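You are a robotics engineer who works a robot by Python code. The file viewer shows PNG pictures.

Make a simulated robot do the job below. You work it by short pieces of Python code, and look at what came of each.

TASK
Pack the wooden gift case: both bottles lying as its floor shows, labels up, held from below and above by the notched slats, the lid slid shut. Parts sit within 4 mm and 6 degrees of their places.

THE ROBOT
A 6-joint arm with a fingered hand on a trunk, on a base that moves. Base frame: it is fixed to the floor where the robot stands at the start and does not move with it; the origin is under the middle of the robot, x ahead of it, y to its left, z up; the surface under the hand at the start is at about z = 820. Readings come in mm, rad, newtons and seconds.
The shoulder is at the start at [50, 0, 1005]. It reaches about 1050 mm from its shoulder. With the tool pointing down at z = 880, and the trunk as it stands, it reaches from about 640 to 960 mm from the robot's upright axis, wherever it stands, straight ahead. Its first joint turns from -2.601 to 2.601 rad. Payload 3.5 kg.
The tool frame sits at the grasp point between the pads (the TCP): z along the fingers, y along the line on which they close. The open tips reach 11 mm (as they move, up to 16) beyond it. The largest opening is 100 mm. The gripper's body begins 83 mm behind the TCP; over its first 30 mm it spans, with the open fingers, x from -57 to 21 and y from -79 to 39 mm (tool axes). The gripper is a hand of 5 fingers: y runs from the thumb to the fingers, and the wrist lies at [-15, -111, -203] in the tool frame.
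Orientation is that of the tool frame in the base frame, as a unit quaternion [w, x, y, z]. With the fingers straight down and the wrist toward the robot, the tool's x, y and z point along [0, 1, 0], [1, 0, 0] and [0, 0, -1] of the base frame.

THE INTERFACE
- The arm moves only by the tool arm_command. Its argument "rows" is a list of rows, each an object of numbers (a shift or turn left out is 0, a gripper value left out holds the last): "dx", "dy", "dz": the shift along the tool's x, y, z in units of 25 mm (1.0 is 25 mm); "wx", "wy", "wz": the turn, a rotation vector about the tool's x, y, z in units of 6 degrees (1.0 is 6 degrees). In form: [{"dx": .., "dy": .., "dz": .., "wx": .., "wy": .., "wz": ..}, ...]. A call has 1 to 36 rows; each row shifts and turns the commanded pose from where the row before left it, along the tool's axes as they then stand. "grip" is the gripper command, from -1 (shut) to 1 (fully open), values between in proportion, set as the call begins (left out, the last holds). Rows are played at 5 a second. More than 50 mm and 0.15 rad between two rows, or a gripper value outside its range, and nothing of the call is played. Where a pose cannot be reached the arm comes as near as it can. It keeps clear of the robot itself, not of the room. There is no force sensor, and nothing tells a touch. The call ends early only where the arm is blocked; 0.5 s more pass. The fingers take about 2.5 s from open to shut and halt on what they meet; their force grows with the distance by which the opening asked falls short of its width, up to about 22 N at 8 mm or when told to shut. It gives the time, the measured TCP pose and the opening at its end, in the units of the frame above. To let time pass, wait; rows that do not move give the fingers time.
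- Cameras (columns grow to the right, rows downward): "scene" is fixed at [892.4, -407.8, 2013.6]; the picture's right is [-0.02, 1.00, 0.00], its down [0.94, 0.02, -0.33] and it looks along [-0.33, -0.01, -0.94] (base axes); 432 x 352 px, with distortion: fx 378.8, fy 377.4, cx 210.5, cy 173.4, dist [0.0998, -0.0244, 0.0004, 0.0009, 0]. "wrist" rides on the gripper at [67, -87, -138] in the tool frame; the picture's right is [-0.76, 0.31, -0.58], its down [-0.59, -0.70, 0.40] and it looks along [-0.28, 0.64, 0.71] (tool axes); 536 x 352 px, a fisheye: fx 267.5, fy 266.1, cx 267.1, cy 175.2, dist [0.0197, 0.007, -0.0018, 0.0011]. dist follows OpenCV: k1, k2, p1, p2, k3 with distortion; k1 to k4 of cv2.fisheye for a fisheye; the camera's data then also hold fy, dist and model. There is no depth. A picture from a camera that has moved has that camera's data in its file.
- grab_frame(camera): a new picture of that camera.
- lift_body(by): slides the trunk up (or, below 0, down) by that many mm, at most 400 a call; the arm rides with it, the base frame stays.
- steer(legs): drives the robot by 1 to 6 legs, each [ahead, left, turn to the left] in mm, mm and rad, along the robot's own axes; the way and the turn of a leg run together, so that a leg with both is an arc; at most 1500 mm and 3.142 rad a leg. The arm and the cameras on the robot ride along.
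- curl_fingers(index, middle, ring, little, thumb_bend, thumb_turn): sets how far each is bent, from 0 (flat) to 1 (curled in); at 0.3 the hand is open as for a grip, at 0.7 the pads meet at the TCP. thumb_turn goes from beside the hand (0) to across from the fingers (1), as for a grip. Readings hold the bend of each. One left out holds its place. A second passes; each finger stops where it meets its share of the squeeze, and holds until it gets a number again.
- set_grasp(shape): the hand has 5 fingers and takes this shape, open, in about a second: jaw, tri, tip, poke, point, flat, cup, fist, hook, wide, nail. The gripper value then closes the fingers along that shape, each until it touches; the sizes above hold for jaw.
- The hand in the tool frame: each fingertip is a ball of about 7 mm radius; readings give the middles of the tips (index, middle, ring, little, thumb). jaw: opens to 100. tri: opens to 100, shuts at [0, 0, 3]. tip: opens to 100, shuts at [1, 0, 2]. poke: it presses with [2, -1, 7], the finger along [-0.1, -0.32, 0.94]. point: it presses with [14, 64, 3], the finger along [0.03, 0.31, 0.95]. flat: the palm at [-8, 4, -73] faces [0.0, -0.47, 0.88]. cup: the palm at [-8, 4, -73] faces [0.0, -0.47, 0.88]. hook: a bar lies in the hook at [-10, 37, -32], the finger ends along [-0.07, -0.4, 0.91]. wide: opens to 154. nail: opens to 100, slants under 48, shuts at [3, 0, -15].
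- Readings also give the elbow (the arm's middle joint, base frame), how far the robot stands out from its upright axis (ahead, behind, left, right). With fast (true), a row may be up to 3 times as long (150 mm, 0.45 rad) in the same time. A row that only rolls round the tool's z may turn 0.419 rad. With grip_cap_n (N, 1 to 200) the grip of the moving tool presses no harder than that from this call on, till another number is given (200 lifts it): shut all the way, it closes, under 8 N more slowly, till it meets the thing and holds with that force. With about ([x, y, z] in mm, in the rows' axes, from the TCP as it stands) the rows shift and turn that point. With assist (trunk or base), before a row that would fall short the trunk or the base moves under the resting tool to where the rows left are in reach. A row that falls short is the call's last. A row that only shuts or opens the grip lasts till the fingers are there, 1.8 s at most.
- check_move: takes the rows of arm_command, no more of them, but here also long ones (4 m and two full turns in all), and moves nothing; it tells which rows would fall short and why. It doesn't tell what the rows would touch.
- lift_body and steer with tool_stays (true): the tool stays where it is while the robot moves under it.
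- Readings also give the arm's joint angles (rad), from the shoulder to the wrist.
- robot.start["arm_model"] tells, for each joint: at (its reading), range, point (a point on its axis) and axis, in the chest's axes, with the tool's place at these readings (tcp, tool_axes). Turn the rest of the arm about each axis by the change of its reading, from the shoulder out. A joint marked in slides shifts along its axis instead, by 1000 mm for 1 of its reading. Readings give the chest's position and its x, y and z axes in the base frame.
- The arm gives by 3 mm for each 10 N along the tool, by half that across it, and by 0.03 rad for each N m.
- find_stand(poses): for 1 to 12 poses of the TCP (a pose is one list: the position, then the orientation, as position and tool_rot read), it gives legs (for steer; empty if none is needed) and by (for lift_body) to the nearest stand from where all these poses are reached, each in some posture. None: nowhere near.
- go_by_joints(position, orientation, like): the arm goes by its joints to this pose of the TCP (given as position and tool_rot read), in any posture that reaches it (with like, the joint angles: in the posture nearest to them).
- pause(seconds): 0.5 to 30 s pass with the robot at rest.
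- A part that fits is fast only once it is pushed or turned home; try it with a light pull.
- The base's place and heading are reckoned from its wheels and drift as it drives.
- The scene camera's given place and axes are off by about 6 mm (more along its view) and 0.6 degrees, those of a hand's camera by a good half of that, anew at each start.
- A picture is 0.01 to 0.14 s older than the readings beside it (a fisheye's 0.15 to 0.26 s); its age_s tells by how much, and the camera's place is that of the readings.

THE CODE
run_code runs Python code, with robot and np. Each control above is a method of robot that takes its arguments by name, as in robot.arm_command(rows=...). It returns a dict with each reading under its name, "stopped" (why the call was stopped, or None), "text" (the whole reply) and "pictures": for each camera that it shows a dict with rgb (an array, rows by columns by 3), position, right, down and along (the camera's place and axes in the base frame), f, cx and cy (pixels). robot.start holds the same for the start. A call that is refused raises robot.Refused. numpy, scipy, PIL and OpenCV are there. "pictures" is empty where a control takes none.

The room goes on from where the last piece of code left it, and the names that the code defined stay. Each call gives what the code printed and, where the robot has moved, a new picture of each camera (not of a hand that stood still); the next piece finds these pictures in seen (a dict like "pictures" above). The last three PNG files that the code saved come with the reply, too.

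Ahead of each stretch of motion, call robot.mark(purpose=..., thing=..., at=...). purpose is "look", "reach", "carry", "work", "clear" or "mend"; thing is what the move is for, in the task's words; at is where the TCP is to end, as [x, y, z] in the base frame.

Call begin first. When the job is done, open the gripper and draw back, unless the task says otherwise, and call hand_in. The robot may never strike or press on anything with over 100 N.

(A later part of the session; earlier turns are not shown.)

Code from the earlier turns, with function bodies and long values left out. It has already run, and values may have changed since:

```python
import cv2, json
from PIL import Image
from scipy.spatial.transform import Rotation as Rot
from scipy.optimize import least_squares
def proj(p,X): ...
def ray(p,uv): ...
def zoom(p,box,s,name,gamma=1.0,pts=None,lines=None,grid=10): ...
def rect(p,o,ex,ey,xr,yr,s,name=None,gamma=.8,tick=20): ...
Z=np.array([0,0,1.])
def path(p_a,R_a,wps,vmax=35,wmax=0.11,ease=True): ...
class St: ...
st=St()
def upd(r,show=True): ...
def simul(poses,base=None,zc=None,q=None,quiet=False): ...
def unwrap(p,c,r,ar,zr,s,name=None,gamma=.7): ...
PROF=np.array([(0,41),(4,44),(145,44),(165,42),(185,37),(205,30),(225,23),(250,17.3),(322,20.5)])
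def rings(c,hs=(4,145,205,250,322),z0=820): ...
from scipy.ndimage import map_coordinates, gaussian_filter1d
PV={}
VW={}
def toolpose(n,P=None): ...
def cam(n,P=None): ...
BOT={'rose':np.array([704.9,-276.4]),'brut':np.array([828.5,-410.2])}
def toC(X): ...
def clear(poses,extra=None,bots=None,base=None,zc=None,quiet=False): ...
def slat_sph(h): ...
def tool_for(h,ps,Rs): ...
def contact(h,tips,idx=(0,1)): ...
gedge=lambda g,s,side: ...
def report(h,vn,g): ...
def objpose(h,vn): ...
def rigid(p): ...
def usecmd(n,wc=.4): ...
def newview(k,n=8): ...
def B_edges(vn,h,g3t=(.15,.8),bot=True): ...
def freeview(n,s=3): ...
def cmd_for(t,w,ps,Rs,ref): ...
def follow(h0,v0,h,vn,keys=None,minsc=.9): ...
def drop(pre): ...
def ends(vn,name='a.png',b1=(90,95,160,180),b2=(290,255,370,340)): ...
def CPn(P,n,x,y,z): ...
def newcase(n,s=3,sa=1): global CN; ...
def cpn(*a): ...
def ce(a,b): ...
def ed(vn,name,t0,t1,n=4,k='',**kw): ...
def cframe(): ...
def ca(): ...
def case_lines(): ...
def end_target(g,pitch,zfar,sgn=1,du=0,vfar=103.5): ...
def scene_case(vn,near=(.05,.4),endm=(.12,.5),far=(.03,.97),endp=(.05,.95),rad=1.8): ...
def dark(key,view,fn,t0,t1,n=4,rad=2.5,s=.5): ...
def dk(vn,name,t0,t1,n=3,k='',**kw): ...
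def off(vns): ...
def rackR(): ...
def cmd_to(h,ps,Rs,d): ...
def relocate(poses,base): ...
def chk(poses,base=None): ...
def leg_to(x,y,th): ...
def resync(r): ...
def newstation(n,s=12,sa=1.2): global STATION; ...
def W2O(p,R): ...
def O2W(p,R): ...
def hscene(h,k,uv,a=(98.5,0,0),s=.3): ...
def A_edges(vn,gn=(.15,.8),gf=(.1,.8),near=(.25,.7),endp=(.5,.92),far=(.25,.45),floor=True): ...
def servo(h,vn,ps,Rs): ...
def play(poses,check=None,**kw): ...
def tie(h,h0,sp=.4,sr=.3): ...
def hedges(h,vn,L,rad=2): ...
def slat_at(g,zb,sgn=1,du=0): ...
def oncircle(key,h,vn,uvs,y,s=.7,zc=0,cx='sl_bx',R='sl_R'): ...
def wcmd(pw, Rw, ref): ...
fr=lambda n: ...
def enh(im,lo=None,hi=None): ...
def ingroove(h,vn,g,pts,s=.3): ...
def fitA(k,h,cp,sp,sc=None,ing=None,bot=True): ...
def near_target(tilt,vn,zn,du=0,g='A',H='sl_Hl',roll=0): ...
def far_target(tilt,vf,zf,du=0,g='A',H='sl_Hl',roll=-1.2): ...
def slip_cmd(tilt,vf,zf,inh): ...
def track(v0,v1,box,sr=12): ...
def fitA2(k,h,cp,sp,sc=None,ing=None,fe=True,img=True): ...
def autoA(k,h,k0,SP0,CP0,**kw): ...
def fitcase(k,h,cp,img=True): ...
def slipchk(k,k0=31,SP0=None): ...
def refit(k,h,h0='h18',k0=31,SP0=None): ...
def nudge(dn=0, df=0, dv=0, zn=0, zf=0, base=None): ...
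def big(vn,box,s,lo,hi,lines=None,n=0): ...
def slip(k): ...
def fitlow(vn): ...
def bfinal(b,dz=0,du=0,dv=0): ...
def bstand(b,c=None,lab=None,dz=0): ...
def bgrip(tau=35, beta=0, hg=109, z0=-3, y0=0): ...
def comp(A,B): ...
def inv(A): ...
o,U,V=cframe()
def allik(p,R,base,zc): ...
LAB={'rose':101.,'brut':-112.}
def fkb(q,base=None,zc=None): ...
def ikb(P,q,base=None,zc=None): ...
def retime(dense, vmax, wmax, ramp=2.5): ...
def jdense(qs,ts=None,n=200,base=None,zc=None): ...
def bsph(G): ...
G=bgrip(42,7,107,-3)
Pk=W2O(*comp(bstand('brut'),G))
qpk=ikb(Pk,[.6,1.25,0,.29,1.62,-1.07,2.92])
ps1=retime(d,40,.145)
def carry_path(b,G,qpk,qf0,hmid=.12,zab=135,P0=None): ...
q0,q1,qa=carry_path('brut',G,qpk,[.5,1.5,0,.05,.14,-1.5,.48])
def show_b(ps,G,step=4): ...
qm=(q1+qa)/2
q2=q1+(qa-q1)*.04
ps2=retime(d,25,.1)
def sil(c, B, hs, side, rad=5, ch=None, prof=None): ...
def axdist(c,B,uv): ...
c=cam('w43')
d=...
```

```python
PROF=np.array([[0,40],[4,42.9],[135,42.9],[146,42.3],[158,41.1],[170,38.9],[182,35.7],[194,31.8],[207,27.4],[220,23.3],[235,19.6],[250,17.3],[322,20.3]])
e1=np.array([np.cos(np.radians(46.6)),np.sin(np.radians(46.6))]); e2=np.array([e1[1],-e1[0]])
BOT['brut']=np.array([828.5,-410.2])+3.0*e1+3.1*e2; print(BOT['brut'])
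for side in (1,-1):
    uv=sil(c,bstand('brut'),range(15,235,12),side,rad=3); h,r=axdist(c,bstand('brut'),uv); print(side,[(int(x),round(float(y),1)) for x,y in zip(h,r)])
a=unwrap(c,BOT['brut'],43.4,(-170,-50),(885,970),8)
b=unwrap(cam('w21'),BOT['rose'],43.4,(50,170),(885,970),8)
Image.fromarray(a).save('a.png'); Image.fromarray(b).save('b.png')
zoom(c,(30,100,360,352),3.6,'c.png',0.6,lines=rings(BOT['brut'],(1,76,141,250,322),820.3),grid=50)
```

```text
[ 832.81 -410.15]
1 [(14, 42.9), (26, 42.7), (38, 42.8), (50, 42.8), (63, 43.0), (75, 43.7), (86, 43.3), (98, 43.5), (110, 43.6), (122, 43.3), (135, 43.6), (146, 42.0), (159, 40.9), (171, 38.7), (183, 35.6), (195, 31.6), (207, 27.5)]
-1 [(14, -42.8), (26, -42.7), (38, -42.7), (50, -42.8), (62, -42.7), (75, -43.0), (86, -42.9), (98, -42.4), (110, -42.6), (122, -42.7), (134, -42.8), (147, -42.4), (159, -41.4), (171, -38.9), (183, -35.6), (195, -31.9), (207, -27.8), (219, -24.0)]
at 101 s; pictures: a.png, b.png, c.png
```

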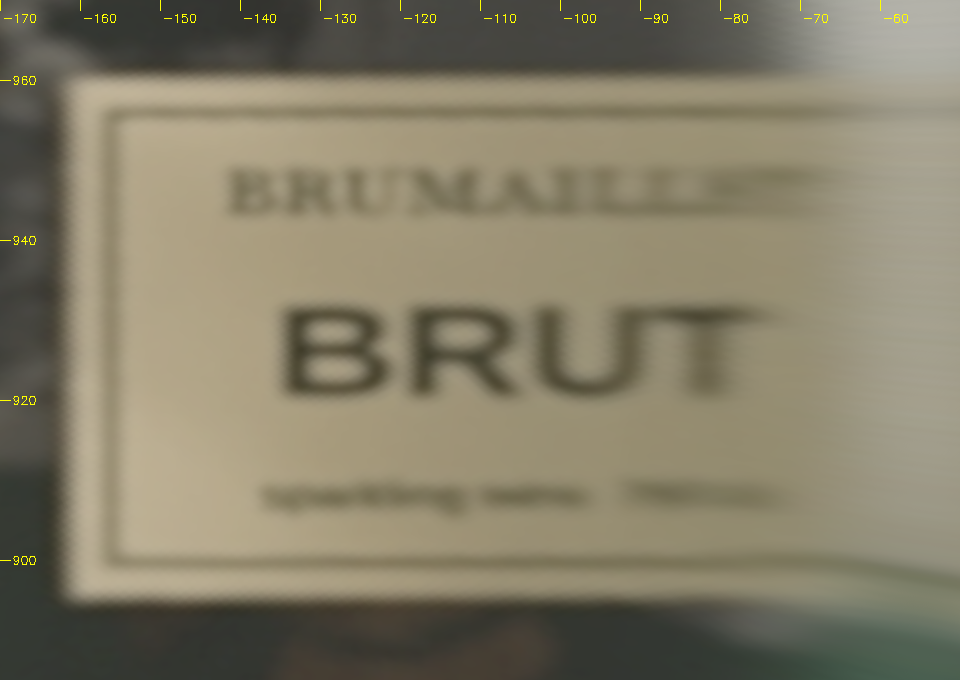

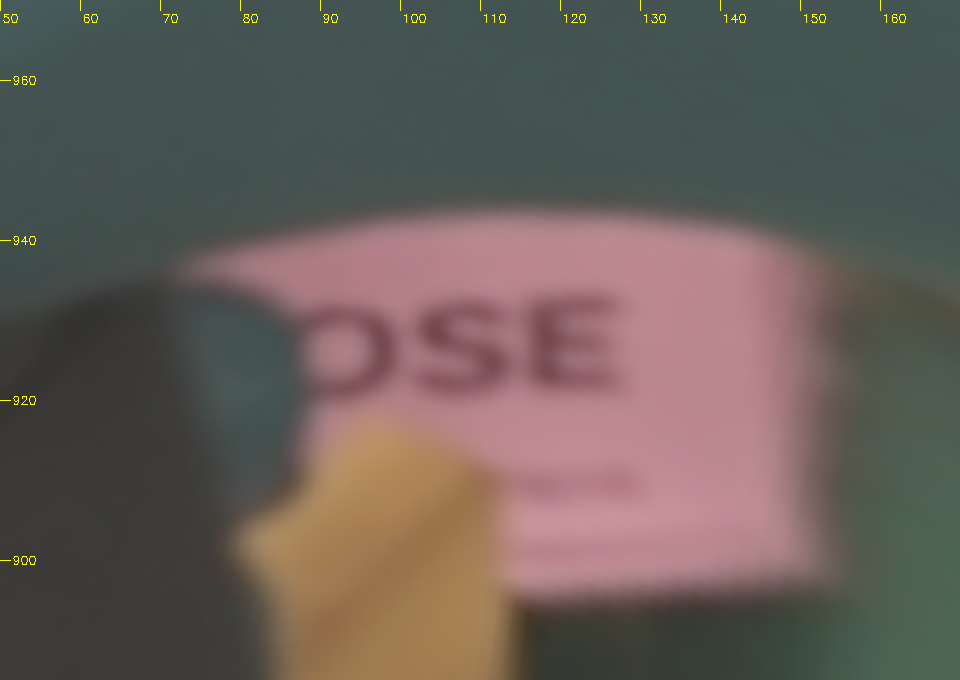

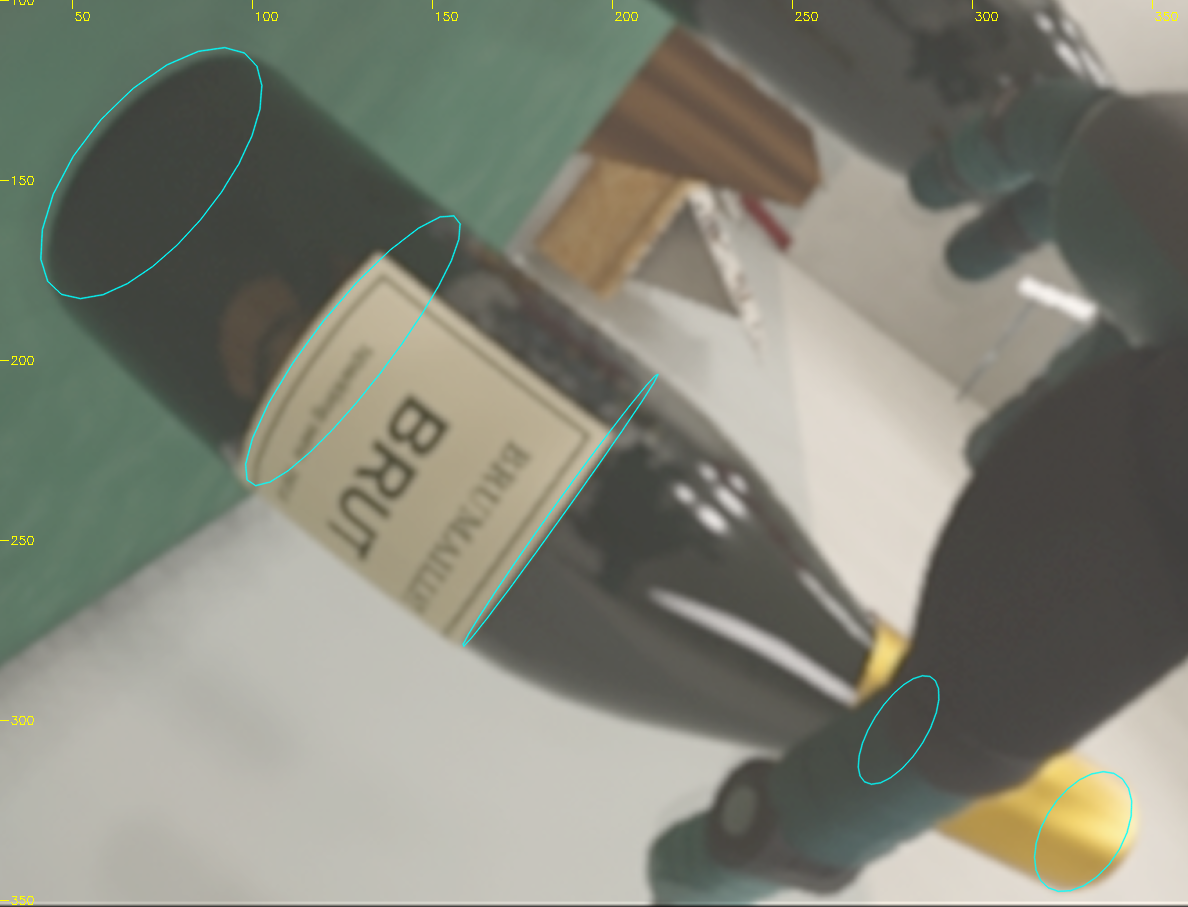

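```python
LAB['brut']=-104.6; BL=324.5
G=bgrip(42,7,107,-4)
Pw=comp(bstand('brut'),G); Pk=wcmd(*Pw,'w43'); hz=Pk[1][:,2]*[1,1,0]; hz/=np.linalg.norm(hz)
ps=path(st.cp,st.cR,[(Pk[0]-hz*40+18*Z,Pk[1]),(Pk[0]-hz*12+2*Z,Pk[1]),Pk],14,.05); simul(ps)
FO=np.array([[6,65,-5,8],[-11,66,-2,8],[-28,66,-4,8],[-45,60,-24,8],[0,-67,-2,8],[6,62,-30,11],[-28,62,-30,11],[0,-62,-30,13]],float)
clear([O2W(*p) for p in ps],FO)
robot.mark(purpose='reach',thing='brut bottle',at=[float(x) for x in Pk[0]])
r=play(ps,grip=.55)
newview(44)
zoom(cam('w44'),(0,0,536,352),2.4,'a.png',0.6,lines=rings(BOT['brut'],(1,76,141,250,324),820.3),grid=50)
zoom(cam('s44'),(130,200,260,320),8,'b.png',0.7,grid=20)
```

```text
n 11 min margins [1.91 0.61 9.   0.06 1.29 0.76 0.05] min|q6| 1.11 end q [ 0.62  1.27  0.    0.32  1.57 -1.22  2.93] max step [0.01 0.01 0.   0.02 0.01 0.03 0.01]
{'hand/case': (48.2, 1, 5), 'hand/table': (33.6, 10, 9), 'hand/brut': (5.7, 10, 8), 'arm/case': (7.0, 8, 2), 'held/case': (68.5, 0, 5), 'held/rose': (64.3, 3, 1), 'held/brut': (11.7, 10, 7)}
t 103.8 stopped None pos [ 834.4 -397.   926.1] err [ 0.12 -1.6  -0.46] rot err deg [ 0.19  0.19 -0.47] gap 119.8
 q [0.623, 1.271, 0.0, 0.312, 1.576, -1.218, 2.934] chest [-66.3, -640.7, 1199.6] base [-68.8, -641.2, 0.633]
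 tips [[5.8, 64.1, -6.4], [-11.0, 65.9, -2.2], [-27.2, 68.0, -4.7], [-42.8, 63.7, -27.1], [-0.3, -68.4, -1.9]] bend [0.25, 0.25, 0.23, 0.17, 0.0, 1.0]
at 104 s; pictures: scene, wrist, a.png, b.png
```

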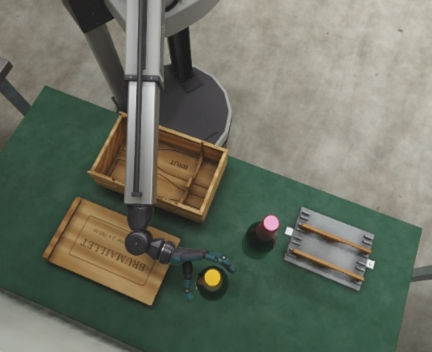

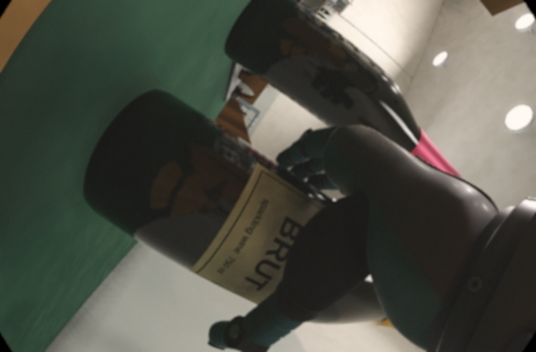

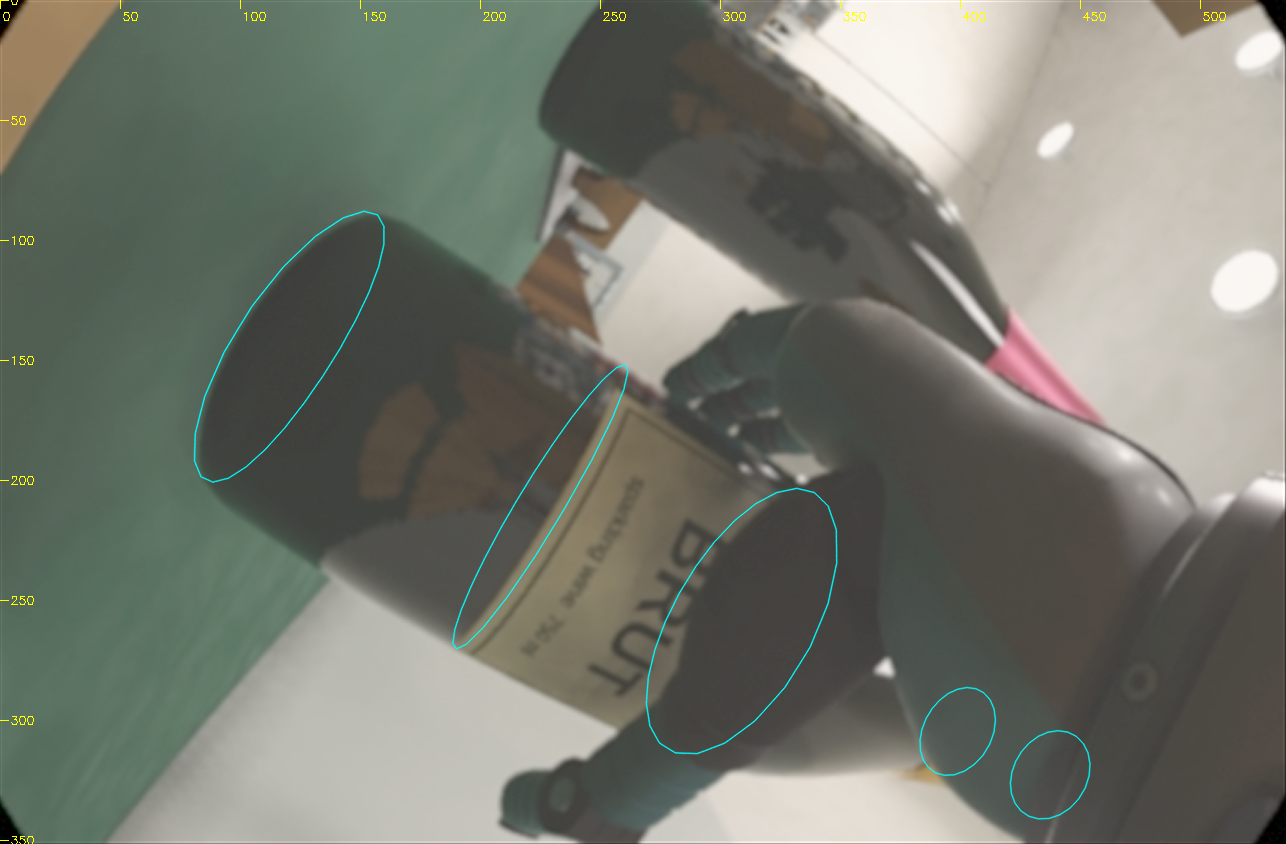

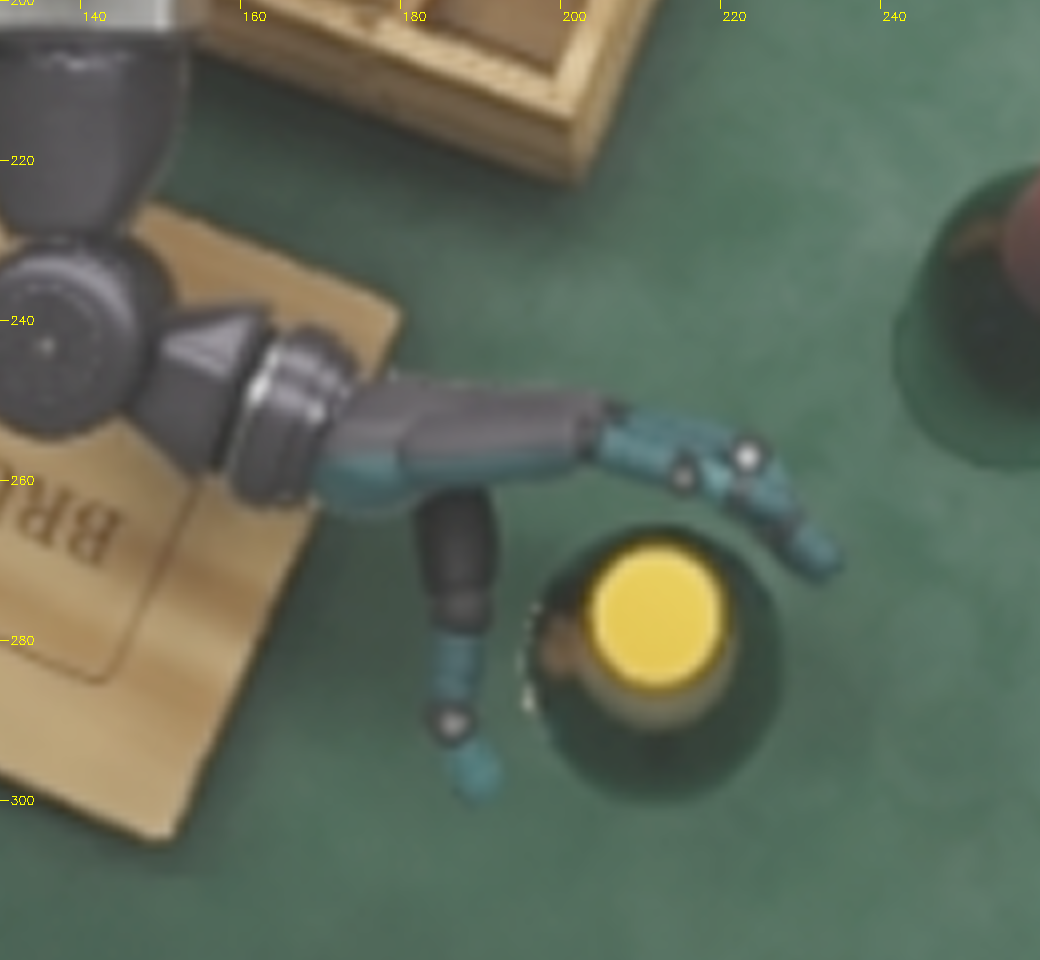

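```python
c=cam('w44')
for side in (1,-1):
    uv=sil(c,bstand('brut'),range(12,100,9),side,rad=3.5); h,r=axdist(c,bstand('brut'),uv); print(side,[(int(x),round(float(y),1)) for x,y in zip(h,r)])
Bt=comp(inv(toolpose('w44')),bstand('brut')); print('axis point at h=107 in tool',Bt[0]+107*Bt[1][:,2])
a=unwrap(c,BOT['brut'],43.4,(-170,-50),(885,945),8,'a.png',.5)
tp,tR=toolpose('w44')
im=rect(cam('s44'),tp,tR[:,2]*[1,1,0]/np.linalg.norm(tR[:2,2]),-tR[:,1],(-140,70),(-100,100),5,'b.png',.7)
```

```text
1 [(11, 42.9), (21, 43.0), (30, 43.0), (39, 41.3), (48, 42.3), (57, 42.5), (66, 42.5), (75, 42.8), (83, 43.0), (92, 43.0)]
-1 [(11, -42.8), (20, -42.9), (29, -42.8), (38, -42.8), (47, -41.4), (57, -41.1), (66, -41.5), (75, -41.8), (84, -41.7), (93, -41.4)]
axis point at h=107 in tool [-0.24  1.14 -2.66]
at 104 s; pictures: a.png, b.png
```

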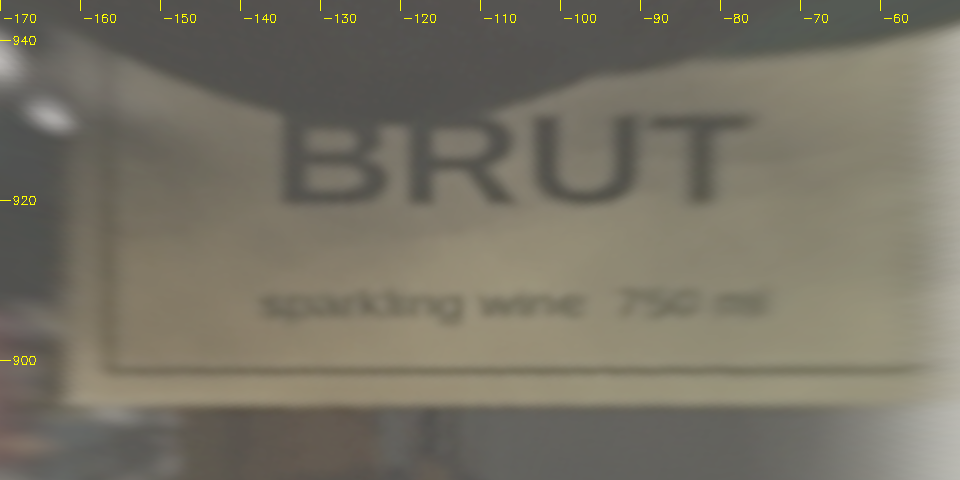

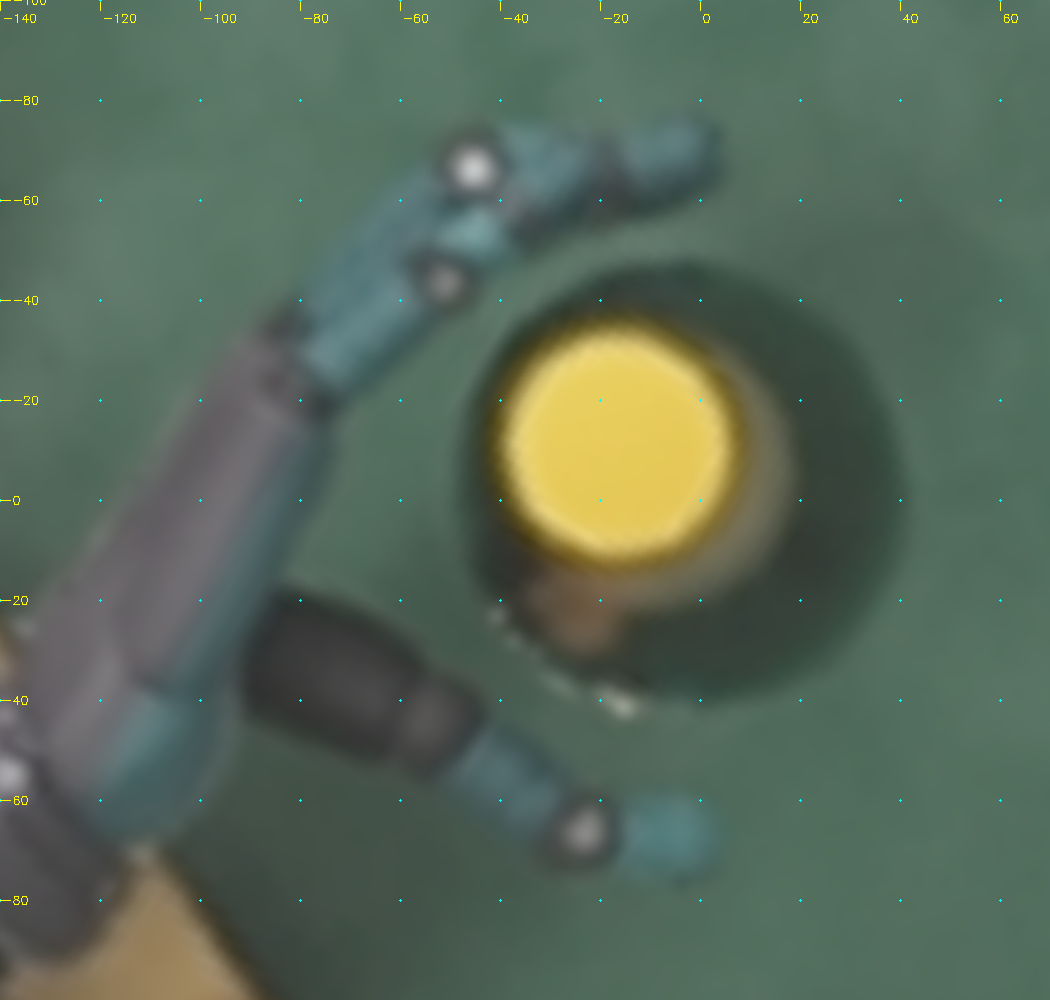

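```python
robot.mark(purpose='reach',thing='brut bottle',at=[float(x) for x in st.cp])
r=play([(st.cp,st.cR)],grip=-.2)
newview(45)
robot.mark(purpose='carry',thing='brut bottle',at=[float(x) for x in W2O(*comp(bfinal('brut'),G))[0]])
r=play(path(st.cp,st.cR,[(st.cp+20*Z,st.cR)],6,.05),check=False)
newview(46)
for k in (45,46):
    print(track('w44','w%d'%k,(215,205,262,262),14))
zoom(cam('w46'),(0,0,536,352),2.4,'a.png',0.6,lines=rings(BOT['brut'],(1,76,141,250,324),820.3),grid=50)
tp,tR=toolpose('w45')
im=rect(cam('s45'),tp,tR[:,2]*[1,1,0]/np.linalg.norm(tR[:2,2]),-tR[:,1],(-140,70),(-100,100),5,'b.png',.7)
```

```text
t 105.7 stopped None pos [ 834.3 -397.1  926.3] err [ 0.02 -1.7  -0.26] rot err deg [ 0.11  0.16 -0.55] gap 86.5
 q [0.623, 1.271, 0.0, 0.312, 1.576, -1.215, 2.934] chest [-66.3, -640.6, 1199.6] base [-68.8, -641.2, 0.633]
 tips [[6.0, 51.5, 1.7], [-11.1, 48.1, 3.4], [-27.0, 51.5, 1.1], [-43.0, 51.7, -18.7], [-0.5, -47.4, 2.7]] bend [0.35, 0.37, 0.34, 0.33, 0.37, 0.99]
t 108.0 stopped None pos [ 834.1 -396.6  945.5] err [-0.18 -1.2  -1.06] rot err deg [ 0.14  0.34 -0.48] gap 84.1
 q [0.625, 1.295, 0.0, 0.304, 1.566, -1.218, 2.96] chest [-64.9, -639.5, 1199.3] base [-68.8, -641.2, 0.633]
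 tips [[7.1, 51.2, 1.4], [-9.2, 46.8, 3.7], [-25.4, 46.7, -0.9], [-42.3, 49.9, -19.0], [1.9, -49.0, 2.9]] bend [0.34, 0.38, 0.38, 0.35, 0.37, 0.98]
(-2.25, 3.25, 0.96)
(-9.25, -2.25, 0.13)
at 108 s; pictures: scene, wrist, a.png, b.png
```

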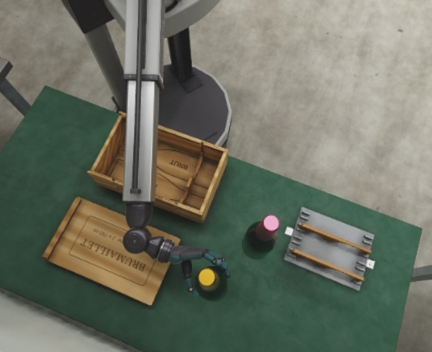

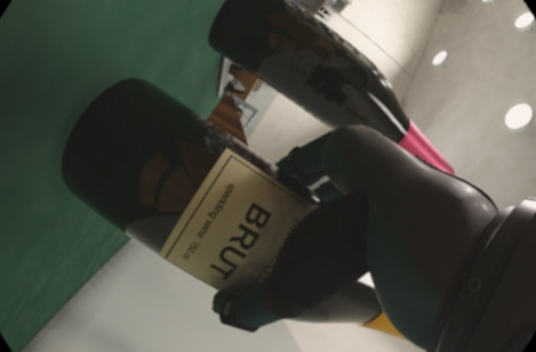

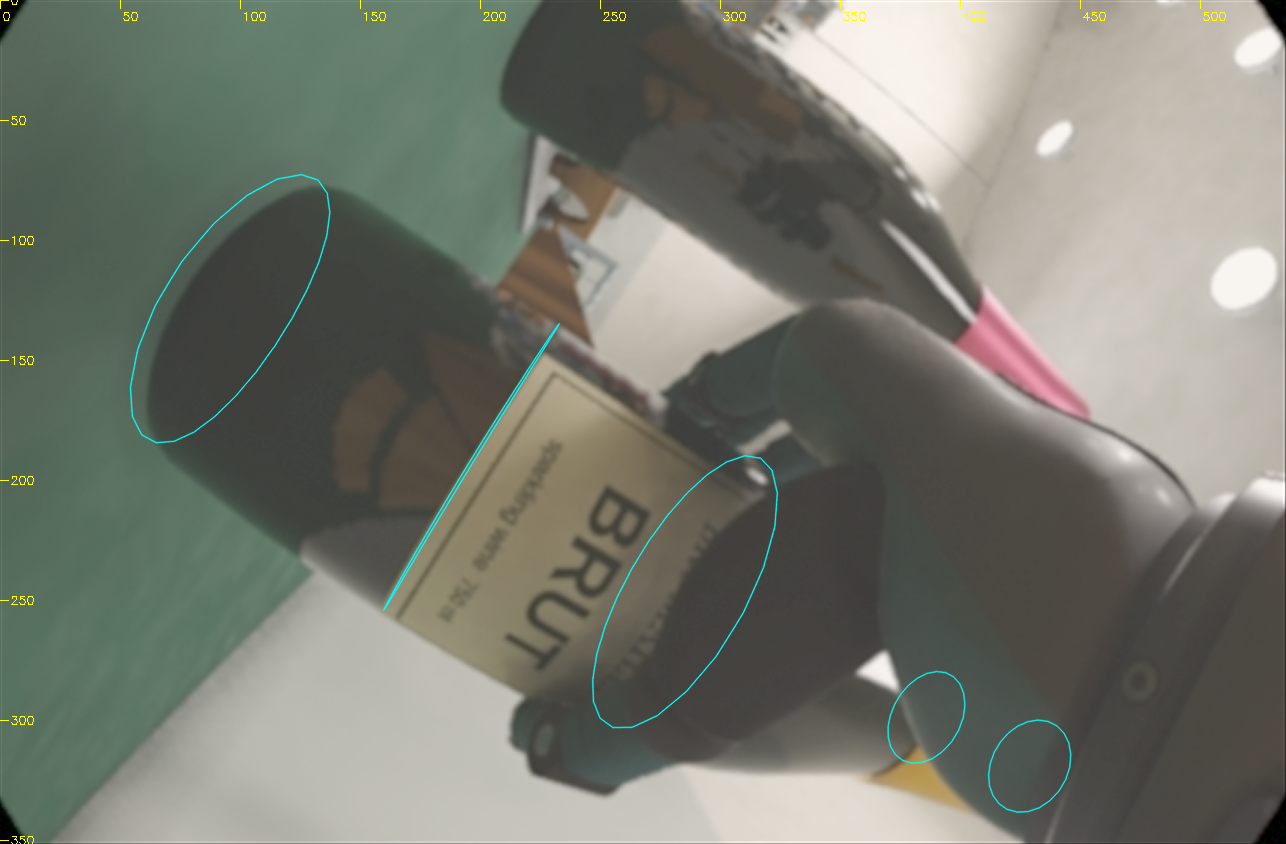

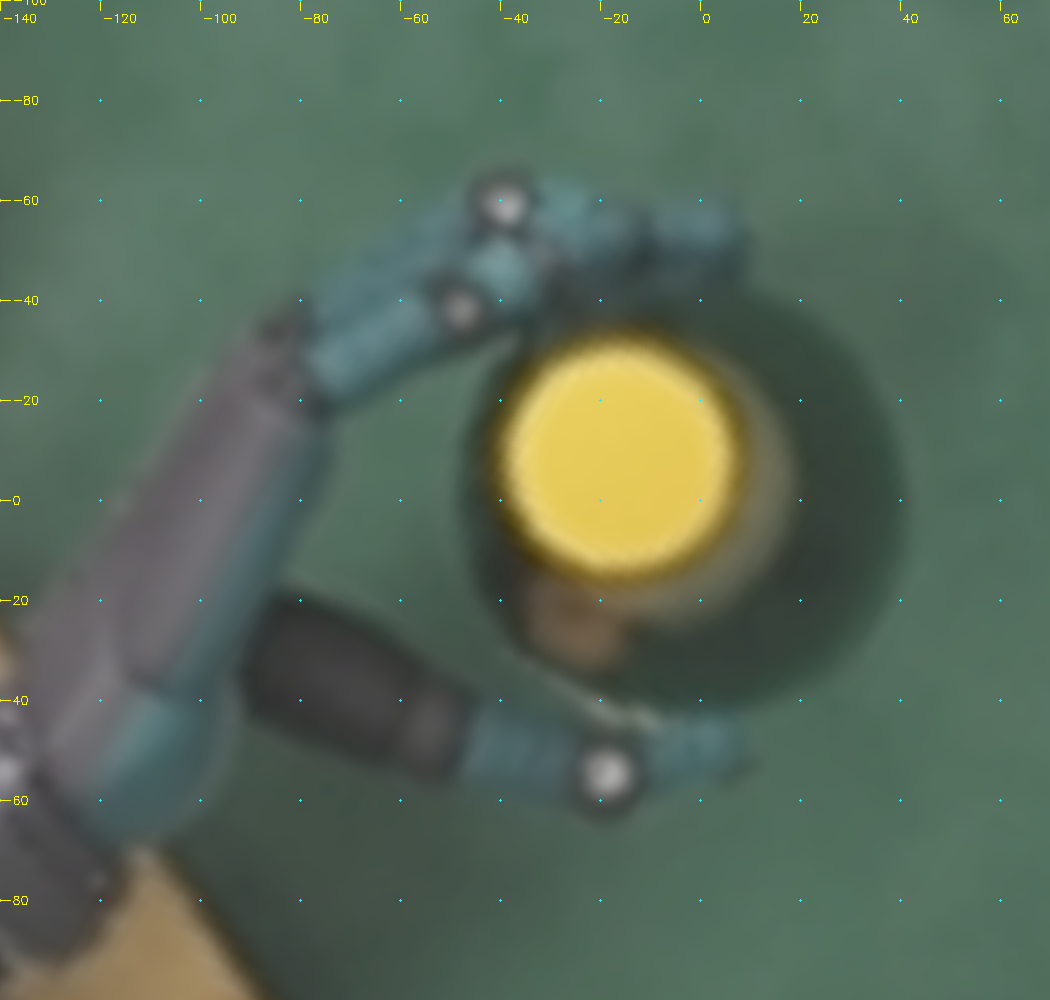

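```python
def bpt(B,ang,h,r=43.4): a=np.radians(ang); return B[0]+B[1]@np.array([r*np.cos(a),r*np.sin(a),h])
def bunwrap(c,B,ar,hr,s,r=43.4,gamma=.6):
    A=np.radians(np.arange(ar[0],ar[1],1/s)); hs=np.arange(hr[1],hr[0],-1/s); Ag,Hg=np.meshgrid(A,hs)
    X=B[0]+np.c_[r*np.cos(Ag.ravel()),r*np.sin(Ag.ravel()),Hg.ravel()]@B[1].T
    q=proj(c,X).reshape(len(hs),len(A),2).astype(np.float32)
    return cv2.remap((255*(c['rgb']/255.)**gamma).astype(np.uint8),q[...,0],q[...,1],cv2.INTER_CUBIC)
LAB['brut']=-105.5
REF=bunwrap(cam('w44'),bstand('brut'),(-62,45),(70,108),4).astype(np.float32).mean(2)
def hp_(a): return a-cv2.GaussianBlur(a,(0,0),8)
def bmove(B,x):
    cen=B[0]+107*B[1][:,2]; R=B[1]@Rot.from_rotvec(np.radians(x[3:6])).as_matrix(); return cen+B[1]@x[:3]-107*R[:,2],R
def fitlabel(vn,B0,ref=None,extra=None,sr=7,sils=(range(12,70,9),range(12,100,9)),quiet=False):
    ref=REF if ref is None else ref; c=cam(vn); B=B0
    pat=[(-55,79),(-30,87),(-10,87),(10,87),(26,87),(-24,102),(-8,102),(8,102),(22,102)]
    for it in range(3):
        s_=sr if it==0 else 3; P3=[];UV=[]
        im=hp_(bunwrap(c,B,(-62-s_,45+s_),(70-s_,108+s_),4).astype(np.float32).mean(2)); rf=hp_(ref)
        for a,h in pat:
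            x,y=int((a+62)*4),int((108-h)*4); t=rf[max(y-22,0):y+22,max(x-28,0):x+28]; x0,y0=max(x-28,0),max(y-22,0)
            w=im[y0:y0+t.shape[0]+8*s_,x0:x0+t.shape[1]+8*s_]; r=cv2.matchTemplate(w,t,cv2.TM_CCOEFF_NORMED); _,m,_,l=cv2.minMaxLoc(r)
            if m>.6: P3.append((a,h)); UV.append(proj(c,bpt(B,a+l[0]/4-s_,h-(l[1]/4-s_)))[0])
        S=[sil(c,B,hs,sd,rad=4 if it==0 else 2.5) for hs,sd in zip(sils,(1,-1))]
        def f(x):
            Bx=bmove(B,x); r=[(proj(c,bpt(Bx,*p))[0]-uv)/.5 for p,uv in zip(P3,UV)]
            for uv in S:
                if len(uv): h,rr=axdist(c,Bx,uv); r.append((np.abs(rr)-np.interp(h,*PROF.T))/.5)
            if extra: r.append(extra(Bx))
            r.append(x/8); return np.concatenate(r)
        res=least_squares(f,np.zeros(6),loss='soft_l1'); B=bmove(B,res.x)
    if not quiet: print(vn,'patches',len(P3),'sil',[len(s) for s in S],'rms',np.sqrt(np.mean(res.fun**2)).round(2))
    return B
def topobs(k,uv,s=.4): return lambda B:(proj(cam('s%d'%k),B[0]+BL*B[1][:,2])[0]-uv)/s
def foil(k,guess,col):
    im=VW['s%d'%k]['rgb'].astype(float); x,y=np.round(guess).astype(int); w=im[y-14:y+15,x-14:x+15]
    m=np.clip(((w[...,0]+w[...,1])/2-150)/30,0,1)*((w[...,0]-w[...,2]>70) if col=='brut' else (w[...,0]>190))
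    yy,xx=np.mgrid[-14:15,-14:15]; return np.array([x+(m*xx).sum()/m.sum(),y+(m*yy).sum()/m.sum()])
t44=foil(44,(212,277),'brut'); off_=proj(cam('s44'),bstand('brut')[0]+BL*Z)[0]-t44; print(t44,off_)
BP={}
for k,g in ((44,(212,277)),(45,(211,277)),(46,(207,278))):
    B=BP[k]=fitlabel('w%d'%k,bstand('brut'),extra=topobs(k,foil(k,g,'brut')+off_)); Bt=comp(inv(toolpose('w%d'%k)),B)
    print(k,'base',B[0]-bstand('brut')[0],'axis',B[1][:,2],'tilt',np.degrees(np.arccos(B[1][2,2])).round(2),'label',np.degrees(np.arctan2(B[1][1,0],B[1][0,0])).round(1),'in tool',Bt[0]+107*Bt[1][:,2])
```

```text
[212.05 277.08] [-0.65  0.35]
w44 patches 9 sil [7, 9] rms 0.79
44 base [0.53 0.91 0.31] axis [ 0. -0.  1.] tilt 0.21 label -105.9 in tool [-0.65  1.24 -1.88]
w45 patches 9 sil [7, 7] rms 0.63
45 base [ 1.53 -0.66  0.16] axis [-0. -0.  1.] tilt 0.24 label -105.1 in tool [-0.39 -0.49 -2.03]
w46 patches 9 sil [7, 7] rms 0.69
46 base [1.17 4.1  3.38] axis [-0.   -0.05  1.  ] tilt 2.94 label -104.3 in tool [16.13 -1.01 -0.41]
at 108 s; pictures: none, as the robot has not moved
```

```python
robot.mark(purpose='mend',thing='brut bottle',at=[float(x) for x in st.cp+7*Z])
r=play([(st.cp,st.cR)],grip=-1,grip_cap_n=200)
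newview(47)
r=play(path(st.cp,st.cR,[(st.cp+7*Z,st.cR)],2.5,.05),check=False,force=True)
newview(48)
def brep(k,k0,b='brut',scene=True):
    B0=BP[k0]; g=proj(cam('s%d'%k),B0[0]+BL*B0[1][:,2])[0]
    B=BP[k]=fitlabel('w%d'%k,B0,extra=topobs(k,foil(k,g,b)+off_) if scene else None,sr=9); Bt=comp(inv(toolpose('w%d'%k)),B); tl=np.arccos(B[1][2,2])
    print(k,'base',B[0]-bstand(b)[0],'low edge',round(B[0][2]-PV['zt']-40*np.sin(tl),1),'axis',B[1][:,2],'tilt',np.degrees(tl).round(2),'label',np.degrees(np.arctan2(B[1][1,0],B[1][0,0])).round(1),'in tool',Bt[0]+107*Bt[1][:,2])
brep(47,46); brep(48,47)
```

```text
t 108.7 stopped None pos [ 834.2 -396.6  945.5] err [-0.08 -1.2  -1.06] rot err deg [ 0.14  0.34 -0.48] gap 84.8
 q [0.625, 1.295, 0.0, 0.305, 1.567, -1.218, 2.96] chest [-64.8, -639.5, 1199.3] base [-68.8, -641.2, 0.633]
 tips [[8.6, 50.6, 1.9], [-9.2, 46.8, 3.7], [-25.4, 48.2, 1.4], [-43.6, 48.6, -18.4], [1.1, -49.8, 3.3]] bend [0.35, 0.38, 0.38, 0.37, 0.37, 0.99]
t 109.9 stopped None pos [ 834.2 -397.8  952.5] err [-0.08 -2.4  -1.06] rot err deg [ 0.14  0.34 -0.48] gap 81.0
 q [0.625, 1.304, 0.0, 0.304, 1.564, -1.22, 2.971] chest [-64.8, -639.5, 1199.3] base [-68.8, -641.2, 0.633]
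 tips [[8.6, 50.6, 1.9], [-9.2, 46.8, 3.7], [-26.0, 46.5, 1.2], [-42.3, 44.2, -15.7], [1.1, -49.8, 3.3]] bend [0.35, 0.38, 0.38, 0.4, 0.39, 0.98]
w47 patches 9 sil [7, 8] rms 0.8
47 base [3.14 3.74 2.5 ] low edge 0.6 axis [-0.02 -0.04  1.  ] tilt 2.71 label -104.2 in tool [16.88 -0.9   0.22]
w48 patches 9 sil [7, 7] rms 0.71
48 base [4.25 2.64 9.54] low edge 7.8 axis [-0.02 -0.04  1.  ] tilt 2.56 label -104.3 in tool [16.74 -1.15  0.93]
at 110 s; pictures: scene, wrist
```

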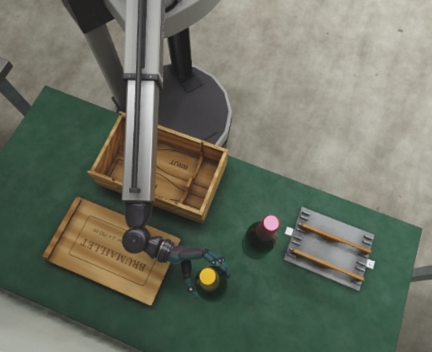

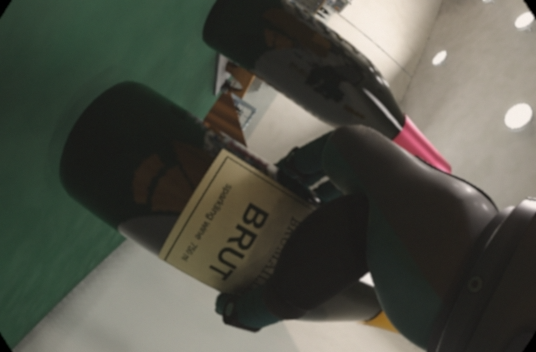

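```python
robot.mark(purpose='mend',thing='brut bottle',at=[float(x) for x in st.cp-4.5*Z])
r=play(path(st.cp,st.cR,[(st.cp-4.5*Z,st.cR)],2.5,.05),check=False,force=True)
newview(49); brep(49,48); k=49
for cap in (17,13,10,7.5,5):
    r=robot.arm_command(rows=[{'dx':0},{'dx':0}],grip=-1,grip_cap_n=cap); upd(r,False); print('cap',cap,r['time'],r['finger_gap'],r['fingertips'],r['chest position'],r['position'])
    k+=1; newview(k,4); brep(k,k-1)
    if BP[k][0][2]<BP[49][0][2]-1.5: break
```

```text
t 111.1 stopped None pos [ 833.9 -397.4  947. ] err [-0.38 -2.   -2.06] rot err deg [ 0.14  0.34 -0.48] gap 81.0
 q [0.625, 1.299, 0.0, 0.305, 1.566, -1.22, 2.964] chest [-64.8, -639.4, 1199.3] base [-68.8, -641.2, 0.633]
 tips [[7.0, 51.8, 1.5], [-10.3, 47.1, 3.9], [-25.8, 48.1, 0.5], [-43.6, 50.6, -19.4], [0.8, -47.9, 2.9]] bend [0.34, 0.38, 0.38, 0.35, 0.39, 0.98]
w49 patches 9 sil [6, 9] rms 0.86
49 base [3.53 4.49 4.91] low edge 2.8 axis [-0.01 -0.05  1.  ] tilt 3.04 label -104.9 in tool [16.43 -1.07  1.12]
cap 17 112.0 81.9 [[7.2, 50.5, 1.2], [-10.3, 47.1, 3.9], [-25.8, 48.1, 0.5], [-43.7, 55.3, -22.3], [0.8, -47.9, 2.9]] [-64.8, -639.5, 1199.3] [833.8, -397.5, 947.0]
w50 patches 9 sil [7, 9] rms 0.78
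50 base [3.81 4.3  4.5 ] low edge 2.6 axis [-0.01 -0.05  1.  ] tilt 2.79 label -104.7 in tool [16.77 -0.95  1.65]
cap 13 112.9 85.7 [[7.0, 52.2, 1.5], [-9.3, 46.7, 4.6], [-25.7, 48.3, 0.0], [-43.7, 55.3, -22.3], [-1.6, -48.5, 2.5]] [-65.2, -639.5, 1199.4] [833.9, -397.7, 947.8]
w51 patches 9 sil [7, 10] rms 0.81
51 base [3.96 4.05 2.59] low edge 0.5 axis [-0.02 -0.05  1.  ] tilt 2.98 label -104.4 in tool [19.37 -0.59  1.26]
at 113 s; pictures: scene, wrist
```

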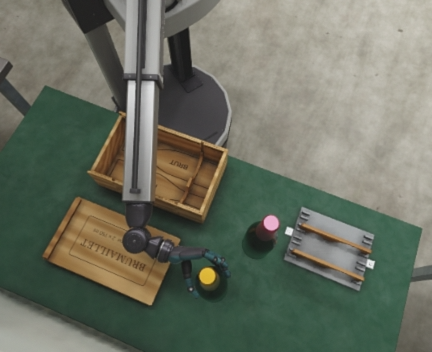

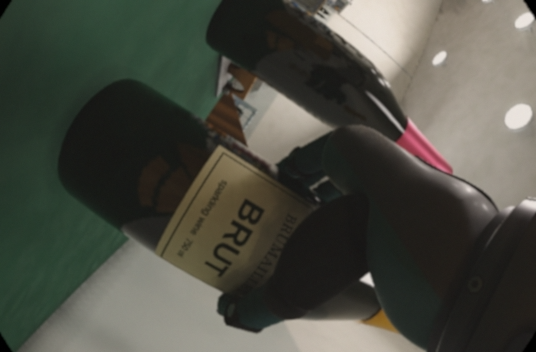

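```python
robot.mark(purpose='mend',thing='brut bottle',at=[float(x) for x in st.cp-4*Z])
r=play(path(st.cp,st.cR,[(st.cp-4*Z,st.cR)],1.5,.05),check=False,force=True,grip=-1,grip_cap_n=5)
r=play([(st.cp,st.cR)],force=True,grip=.36,grip_cap_n=200)
newview(52); brep(52,51)
c=cam('w29')
B=bstand('rose')
for vn in ('w29','w30','w36','w41'):
    c=cam(vn); out=[]
    for side in (1,-1):
        uv=sil(c,B,range(228,322,7),side,rad=6); h,rr=axdist(c,B,uv) if len(uv) else ([],[]); out.append((h,rr))
    if min(len(x[0]) for x in out)>3:
        hs=np.arange(232,320,7); print(vn,[(int(h),round(float(np.interp(h,*out[0])-np.interp(h,*out[1]))/2,1)) for h in hs])
zoom(cam('w36'),(390,30,500,130),9,'a.png',.8)
```

```text
t 114.4 stopped None pos [ 833.3 -396.3  948.4] err [-0.98 -0.9   3.34] rot err deg [-0.04  0.12 -0.38] gap 87.6
 q [0.623, 1.299, 0.0, 0.305, 1.566, -1.218, 2.962] chest [-65.0, -639.1, 1198.7] base [-68.8, -641.2, 0.633]
 tips [[5.7, 52.9, 1.1], [-11.0, 47.4, 4.1], [-27.4, 48.6, 0.2], [-42.9, 55.7, -22.7], [-2.2, -48.7, 2.6]] bend [0.33, 0.37, 0.38, 0.28, 0.37, 1.0]
t 116.7 stopped None pos [ 834.4 -396.7  944.6] err [ 0.12 -1.3  -0.46] rot err deg [ 0.17  0.27 -0.3 ] gap 104.8
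 q [0.623, 1.293, 0.0, 0.307, 1.567, -1.218, 2.958] chest [-65.5, -639.5, 1198.7] base [-68.8, -641.2, 0.633]
 tips [[5.8, 58.2, -1.4], [-11.2, 58.9, 2.1], [-27.8, 60.0, -0.5], [-43.2, 56.1, -22.2], [0.4, -61.3, 1.7]] bend [0.29, 0.29, 0.28, 0.27, 0.17, 0.98]
w52 patches 9 sil [7, 10] rms 0.88
52 base [ 3.09  2.79 -0.53] low edge -0.8 axis [-0.   -0.01  1.  ] tilt 0.37 label -100.6 in tool [18.54  1.37  3.2 ]
w29 [(232, 23.2), (239, 22.6), (246, 21.9), (253, 21.4), (260, 21.1), (267, 20.8), (274, 20.5), (281, 20.3), (288, 20.0), (295, 20.0), (302, 20.1), (309, 20.1), (316, 18.9)]
w30 [(232, 23.5), (239, 22.6), (246, 21.7), (253, 21.2), (260, 20.9), (267, 20.6), (274, 20.4), (281, 20.2), (288, 20.0), (295, 19.9), (302, 20.0), (309, 20.0), (316, 18.9)]
w36 [(232, 23.2), (239, 22.6), (246, 22.0), (253, 21.4), (260, 21.1), (267, 20.9), (274, 20.5), (281, 20.3), (288, 20.1), (295, 20.0), (302, 20.0), (309, 20.0), (316, 18.9)]
w41 [(232, 23.1), (239, 22.4), (246, 21.8), (253, 21.4), (260, 21.1), (267, 20.8), (274, 20.5), (281, 20.3), (288, 20.2), (295, 20.1), (302, 20.1), (309, 20.1), (316, 20.1)]
at 117 s; pictures: scene, wrist, a.png
```

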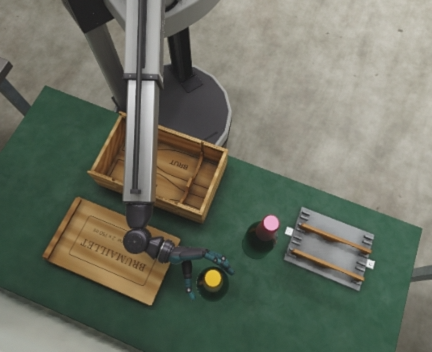

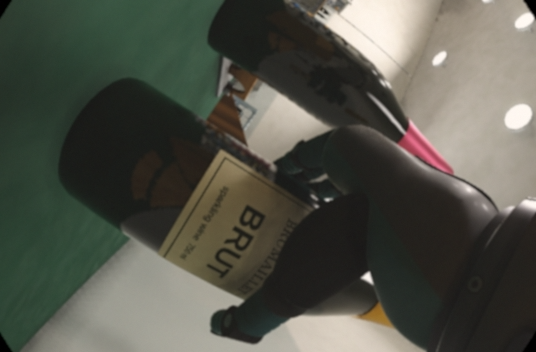

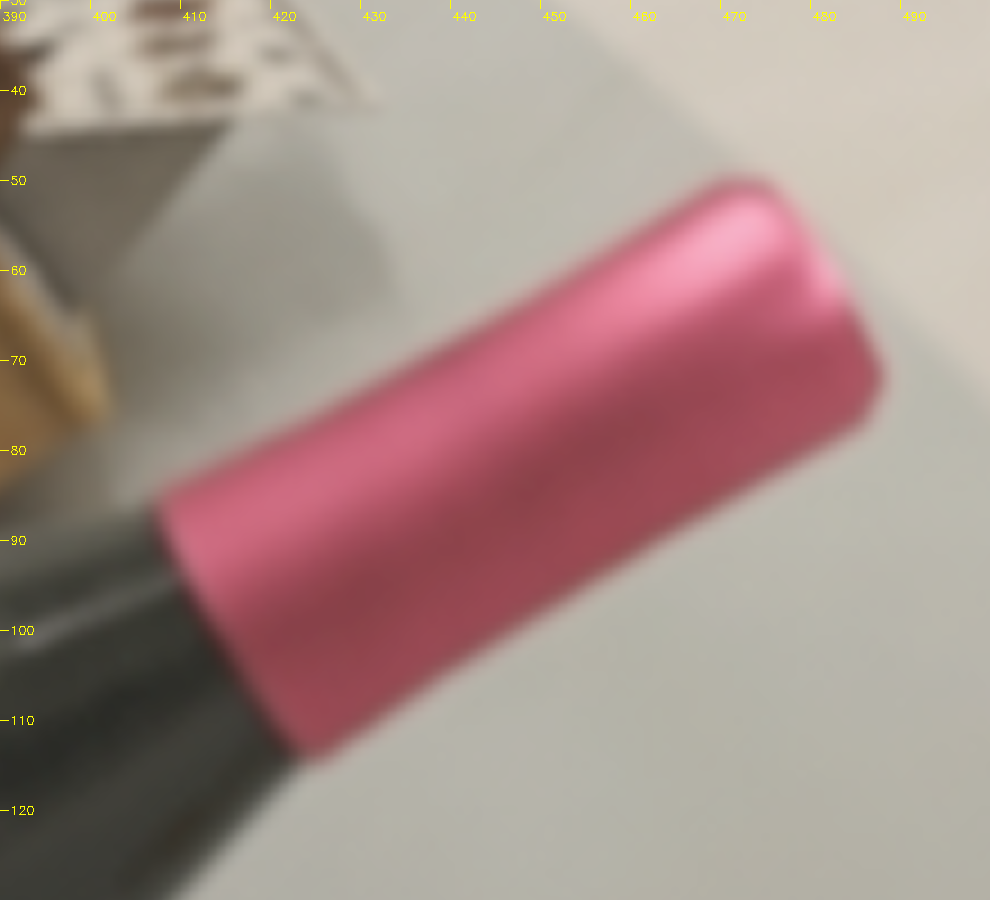

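```python
PROF=np.array([[0,40],[4,42.9],[135,42.9],[146,42.3],[158,41.1],[170,38.9],[182,35.7],[194,31.8],[207,27.7],[220,24.3],[232,22.8],[246,21.8],[260,21],[281,20.2],[295,20],[318,20],[324,17]])
BOT['brut']=BP[52][0][:2]+107*BP[52][1][:2,2]*.6; LAB['brut']=-100.6
G=bgrip(43.5,7,105,-7.5)
Pw=comp(bstand('brut'),G); Pk=wcmd(*Pw,'w52'); print(Pk[0]-st.cp)
ps=path(st.cp,st.cR,[Pk],7,.05); simul(ps)
robot.mark(purpose='mend',thing='brut bottle',at=[float(x) for x in Pk[0]])
r=play(ps,check=False)
if r is not None:
    BP[53]=bstand('brut'); newview(53); brep(53,53)
    upd(robot.curl_fingers(index=.46,middle=.46,ring=.46,little=.46,thumb_bend=.46))
    upd(robot.pause(seconds=1))
    newview(54); brep(54,53)
```

```text
[  6.     6.39 -21.17]
n 6 min margins [1.95 0.61 9.   0.   1.3  0.74 0.05] min|q6| 1.23 end q [ 0.62  1.28  0.    0.33  1.56 -1.26  2.93] max step [0.   0.   0.   0.   0.   0.01 0.01]
NOT PLAYED, margins [1.95 0.61 9.   0.   1.3  0.74 0.05]
at 117 s; pictures: none, as the robot has not moved
```

```python
G=bgrip(44.5,7,105,-7.5)
Pw=comp(bstand('brut'),G); Pk=wcmd(*Pw,'w52')
ps=path(st.cp,st.cR,[Pk],7,.05); simul(ps)
r=play(ps,check=True,force=True)
if r is not None:
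    BP[53]=bstand('brut'); newview(53); brep(53,53)
    upd(robot.curl_fingers(index=.46,middle=.46,ring=.46,little=.46,thumb_bend=.46))
    upd(robot.pause(seconds=1))
    newview(54); brep(54,53)
    tp,tR=toolpose('w54')
    im=rect(cam('s54'),tp,tR[:,2]*[1,1,0]/np.linalg.norm(tR[:2,2]),-tR[:,1],(-140,70),(-100,100),5,'b.png',.7)
```

```text
n 6 min margins [1.95 0.61 9.   0.02 1.3  0.76 0.05] min|q6| 1.22 end q [ 0.61  1.28  0.    0.33  1.57 -1.25  2.93] max step [0.   0.01 0.   0.   0.   0.01 0.01]
t 118.2 stopped None pos [ 841.7 -391.1  923.7] err [ 1.34 -1.98 -0.19] rot err deg [-0.16  0.21 -0.32] gap 104.8
 q [0.62, 1.274, 0.0, 0.325, 1.562, -1.243, 2.936] chest [-65.5, -639.5, 1198.7] base [-68.8, -641.2, 0.633]
 tips [[5.8, 58.2, -1.4], [-11.2, 58.9, 2.1], [-27.8, 60.0, -0.5], [-43.2, 56.1, -22.2], [0.4, -61.3, 1.7]] bend [0.29, 0.29, 0.28, 0.27, 0.17, 0.98]
w53 patches 9 sil [7, 10] rms 0.71
53 base [ 1.53  1.06 -0.73] low edge -1.1 axis [-0.01 -0.01  1.  ] tilt 0.57 label -100.9 in tool [-1.58 -0.13 -7.07]
t 119.5 stopped None pos [ 838.4 -387.9  924.2] err [-1.96  1.22  0.31] rot err deg [-0.32  0.16 -0.31] gap 84.7
 q [0.618, 1.274, 0.0, 0.323, 1.56, -1.241, 2.936] chest [-66.5, -641.4, 1199.6] base [-68.8, -641.2, 0.633]
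 tips [[7.4, 43.8, 2.8], [-12.3, 38.8, 4.6], [-27.9, 47.2, 1.9], [-44.7, 40.7, -15.2], [0.9, -56.5, 2.8]] bend [0.41, 0.44, 0.38, 0.44, 0.32, 0.98]
t 120.5 stopped None pos [ 838.4 -387.9  924.2] err [-1.96  1.22  0.31] rot err deg [-0.39  0.13 -0.23] gap 83.9
 q [0.618, 1.274, 0.0, 0.323, 1.559, -1.239, 2.936] chest [-66.4, -641.4, 1199.6] base [-68.8, -641.2, 0.633]
 tips [[6.8, 43.0, 3.0], [-12.3, 38.8, 4.6], [-27.6, 46.8, 1.0], [-44.7, 40.7, -15.2], [0.9, -56.5, 2.8]] bend [0.42, 0.44, 0.38, 0.44, 0.32, 0.98]
w54 patches 5 sil [0, 4] rms 0.75
54 base [ 0.16 -6.36 -0.82] low edge -1.0 axis [0.01 0.   1.  ] tilt 0.33 label -97.7 in tool [ -0.23  -7.64 -10.78]
at 120 s; pictures: scene, wrist, b.png
```

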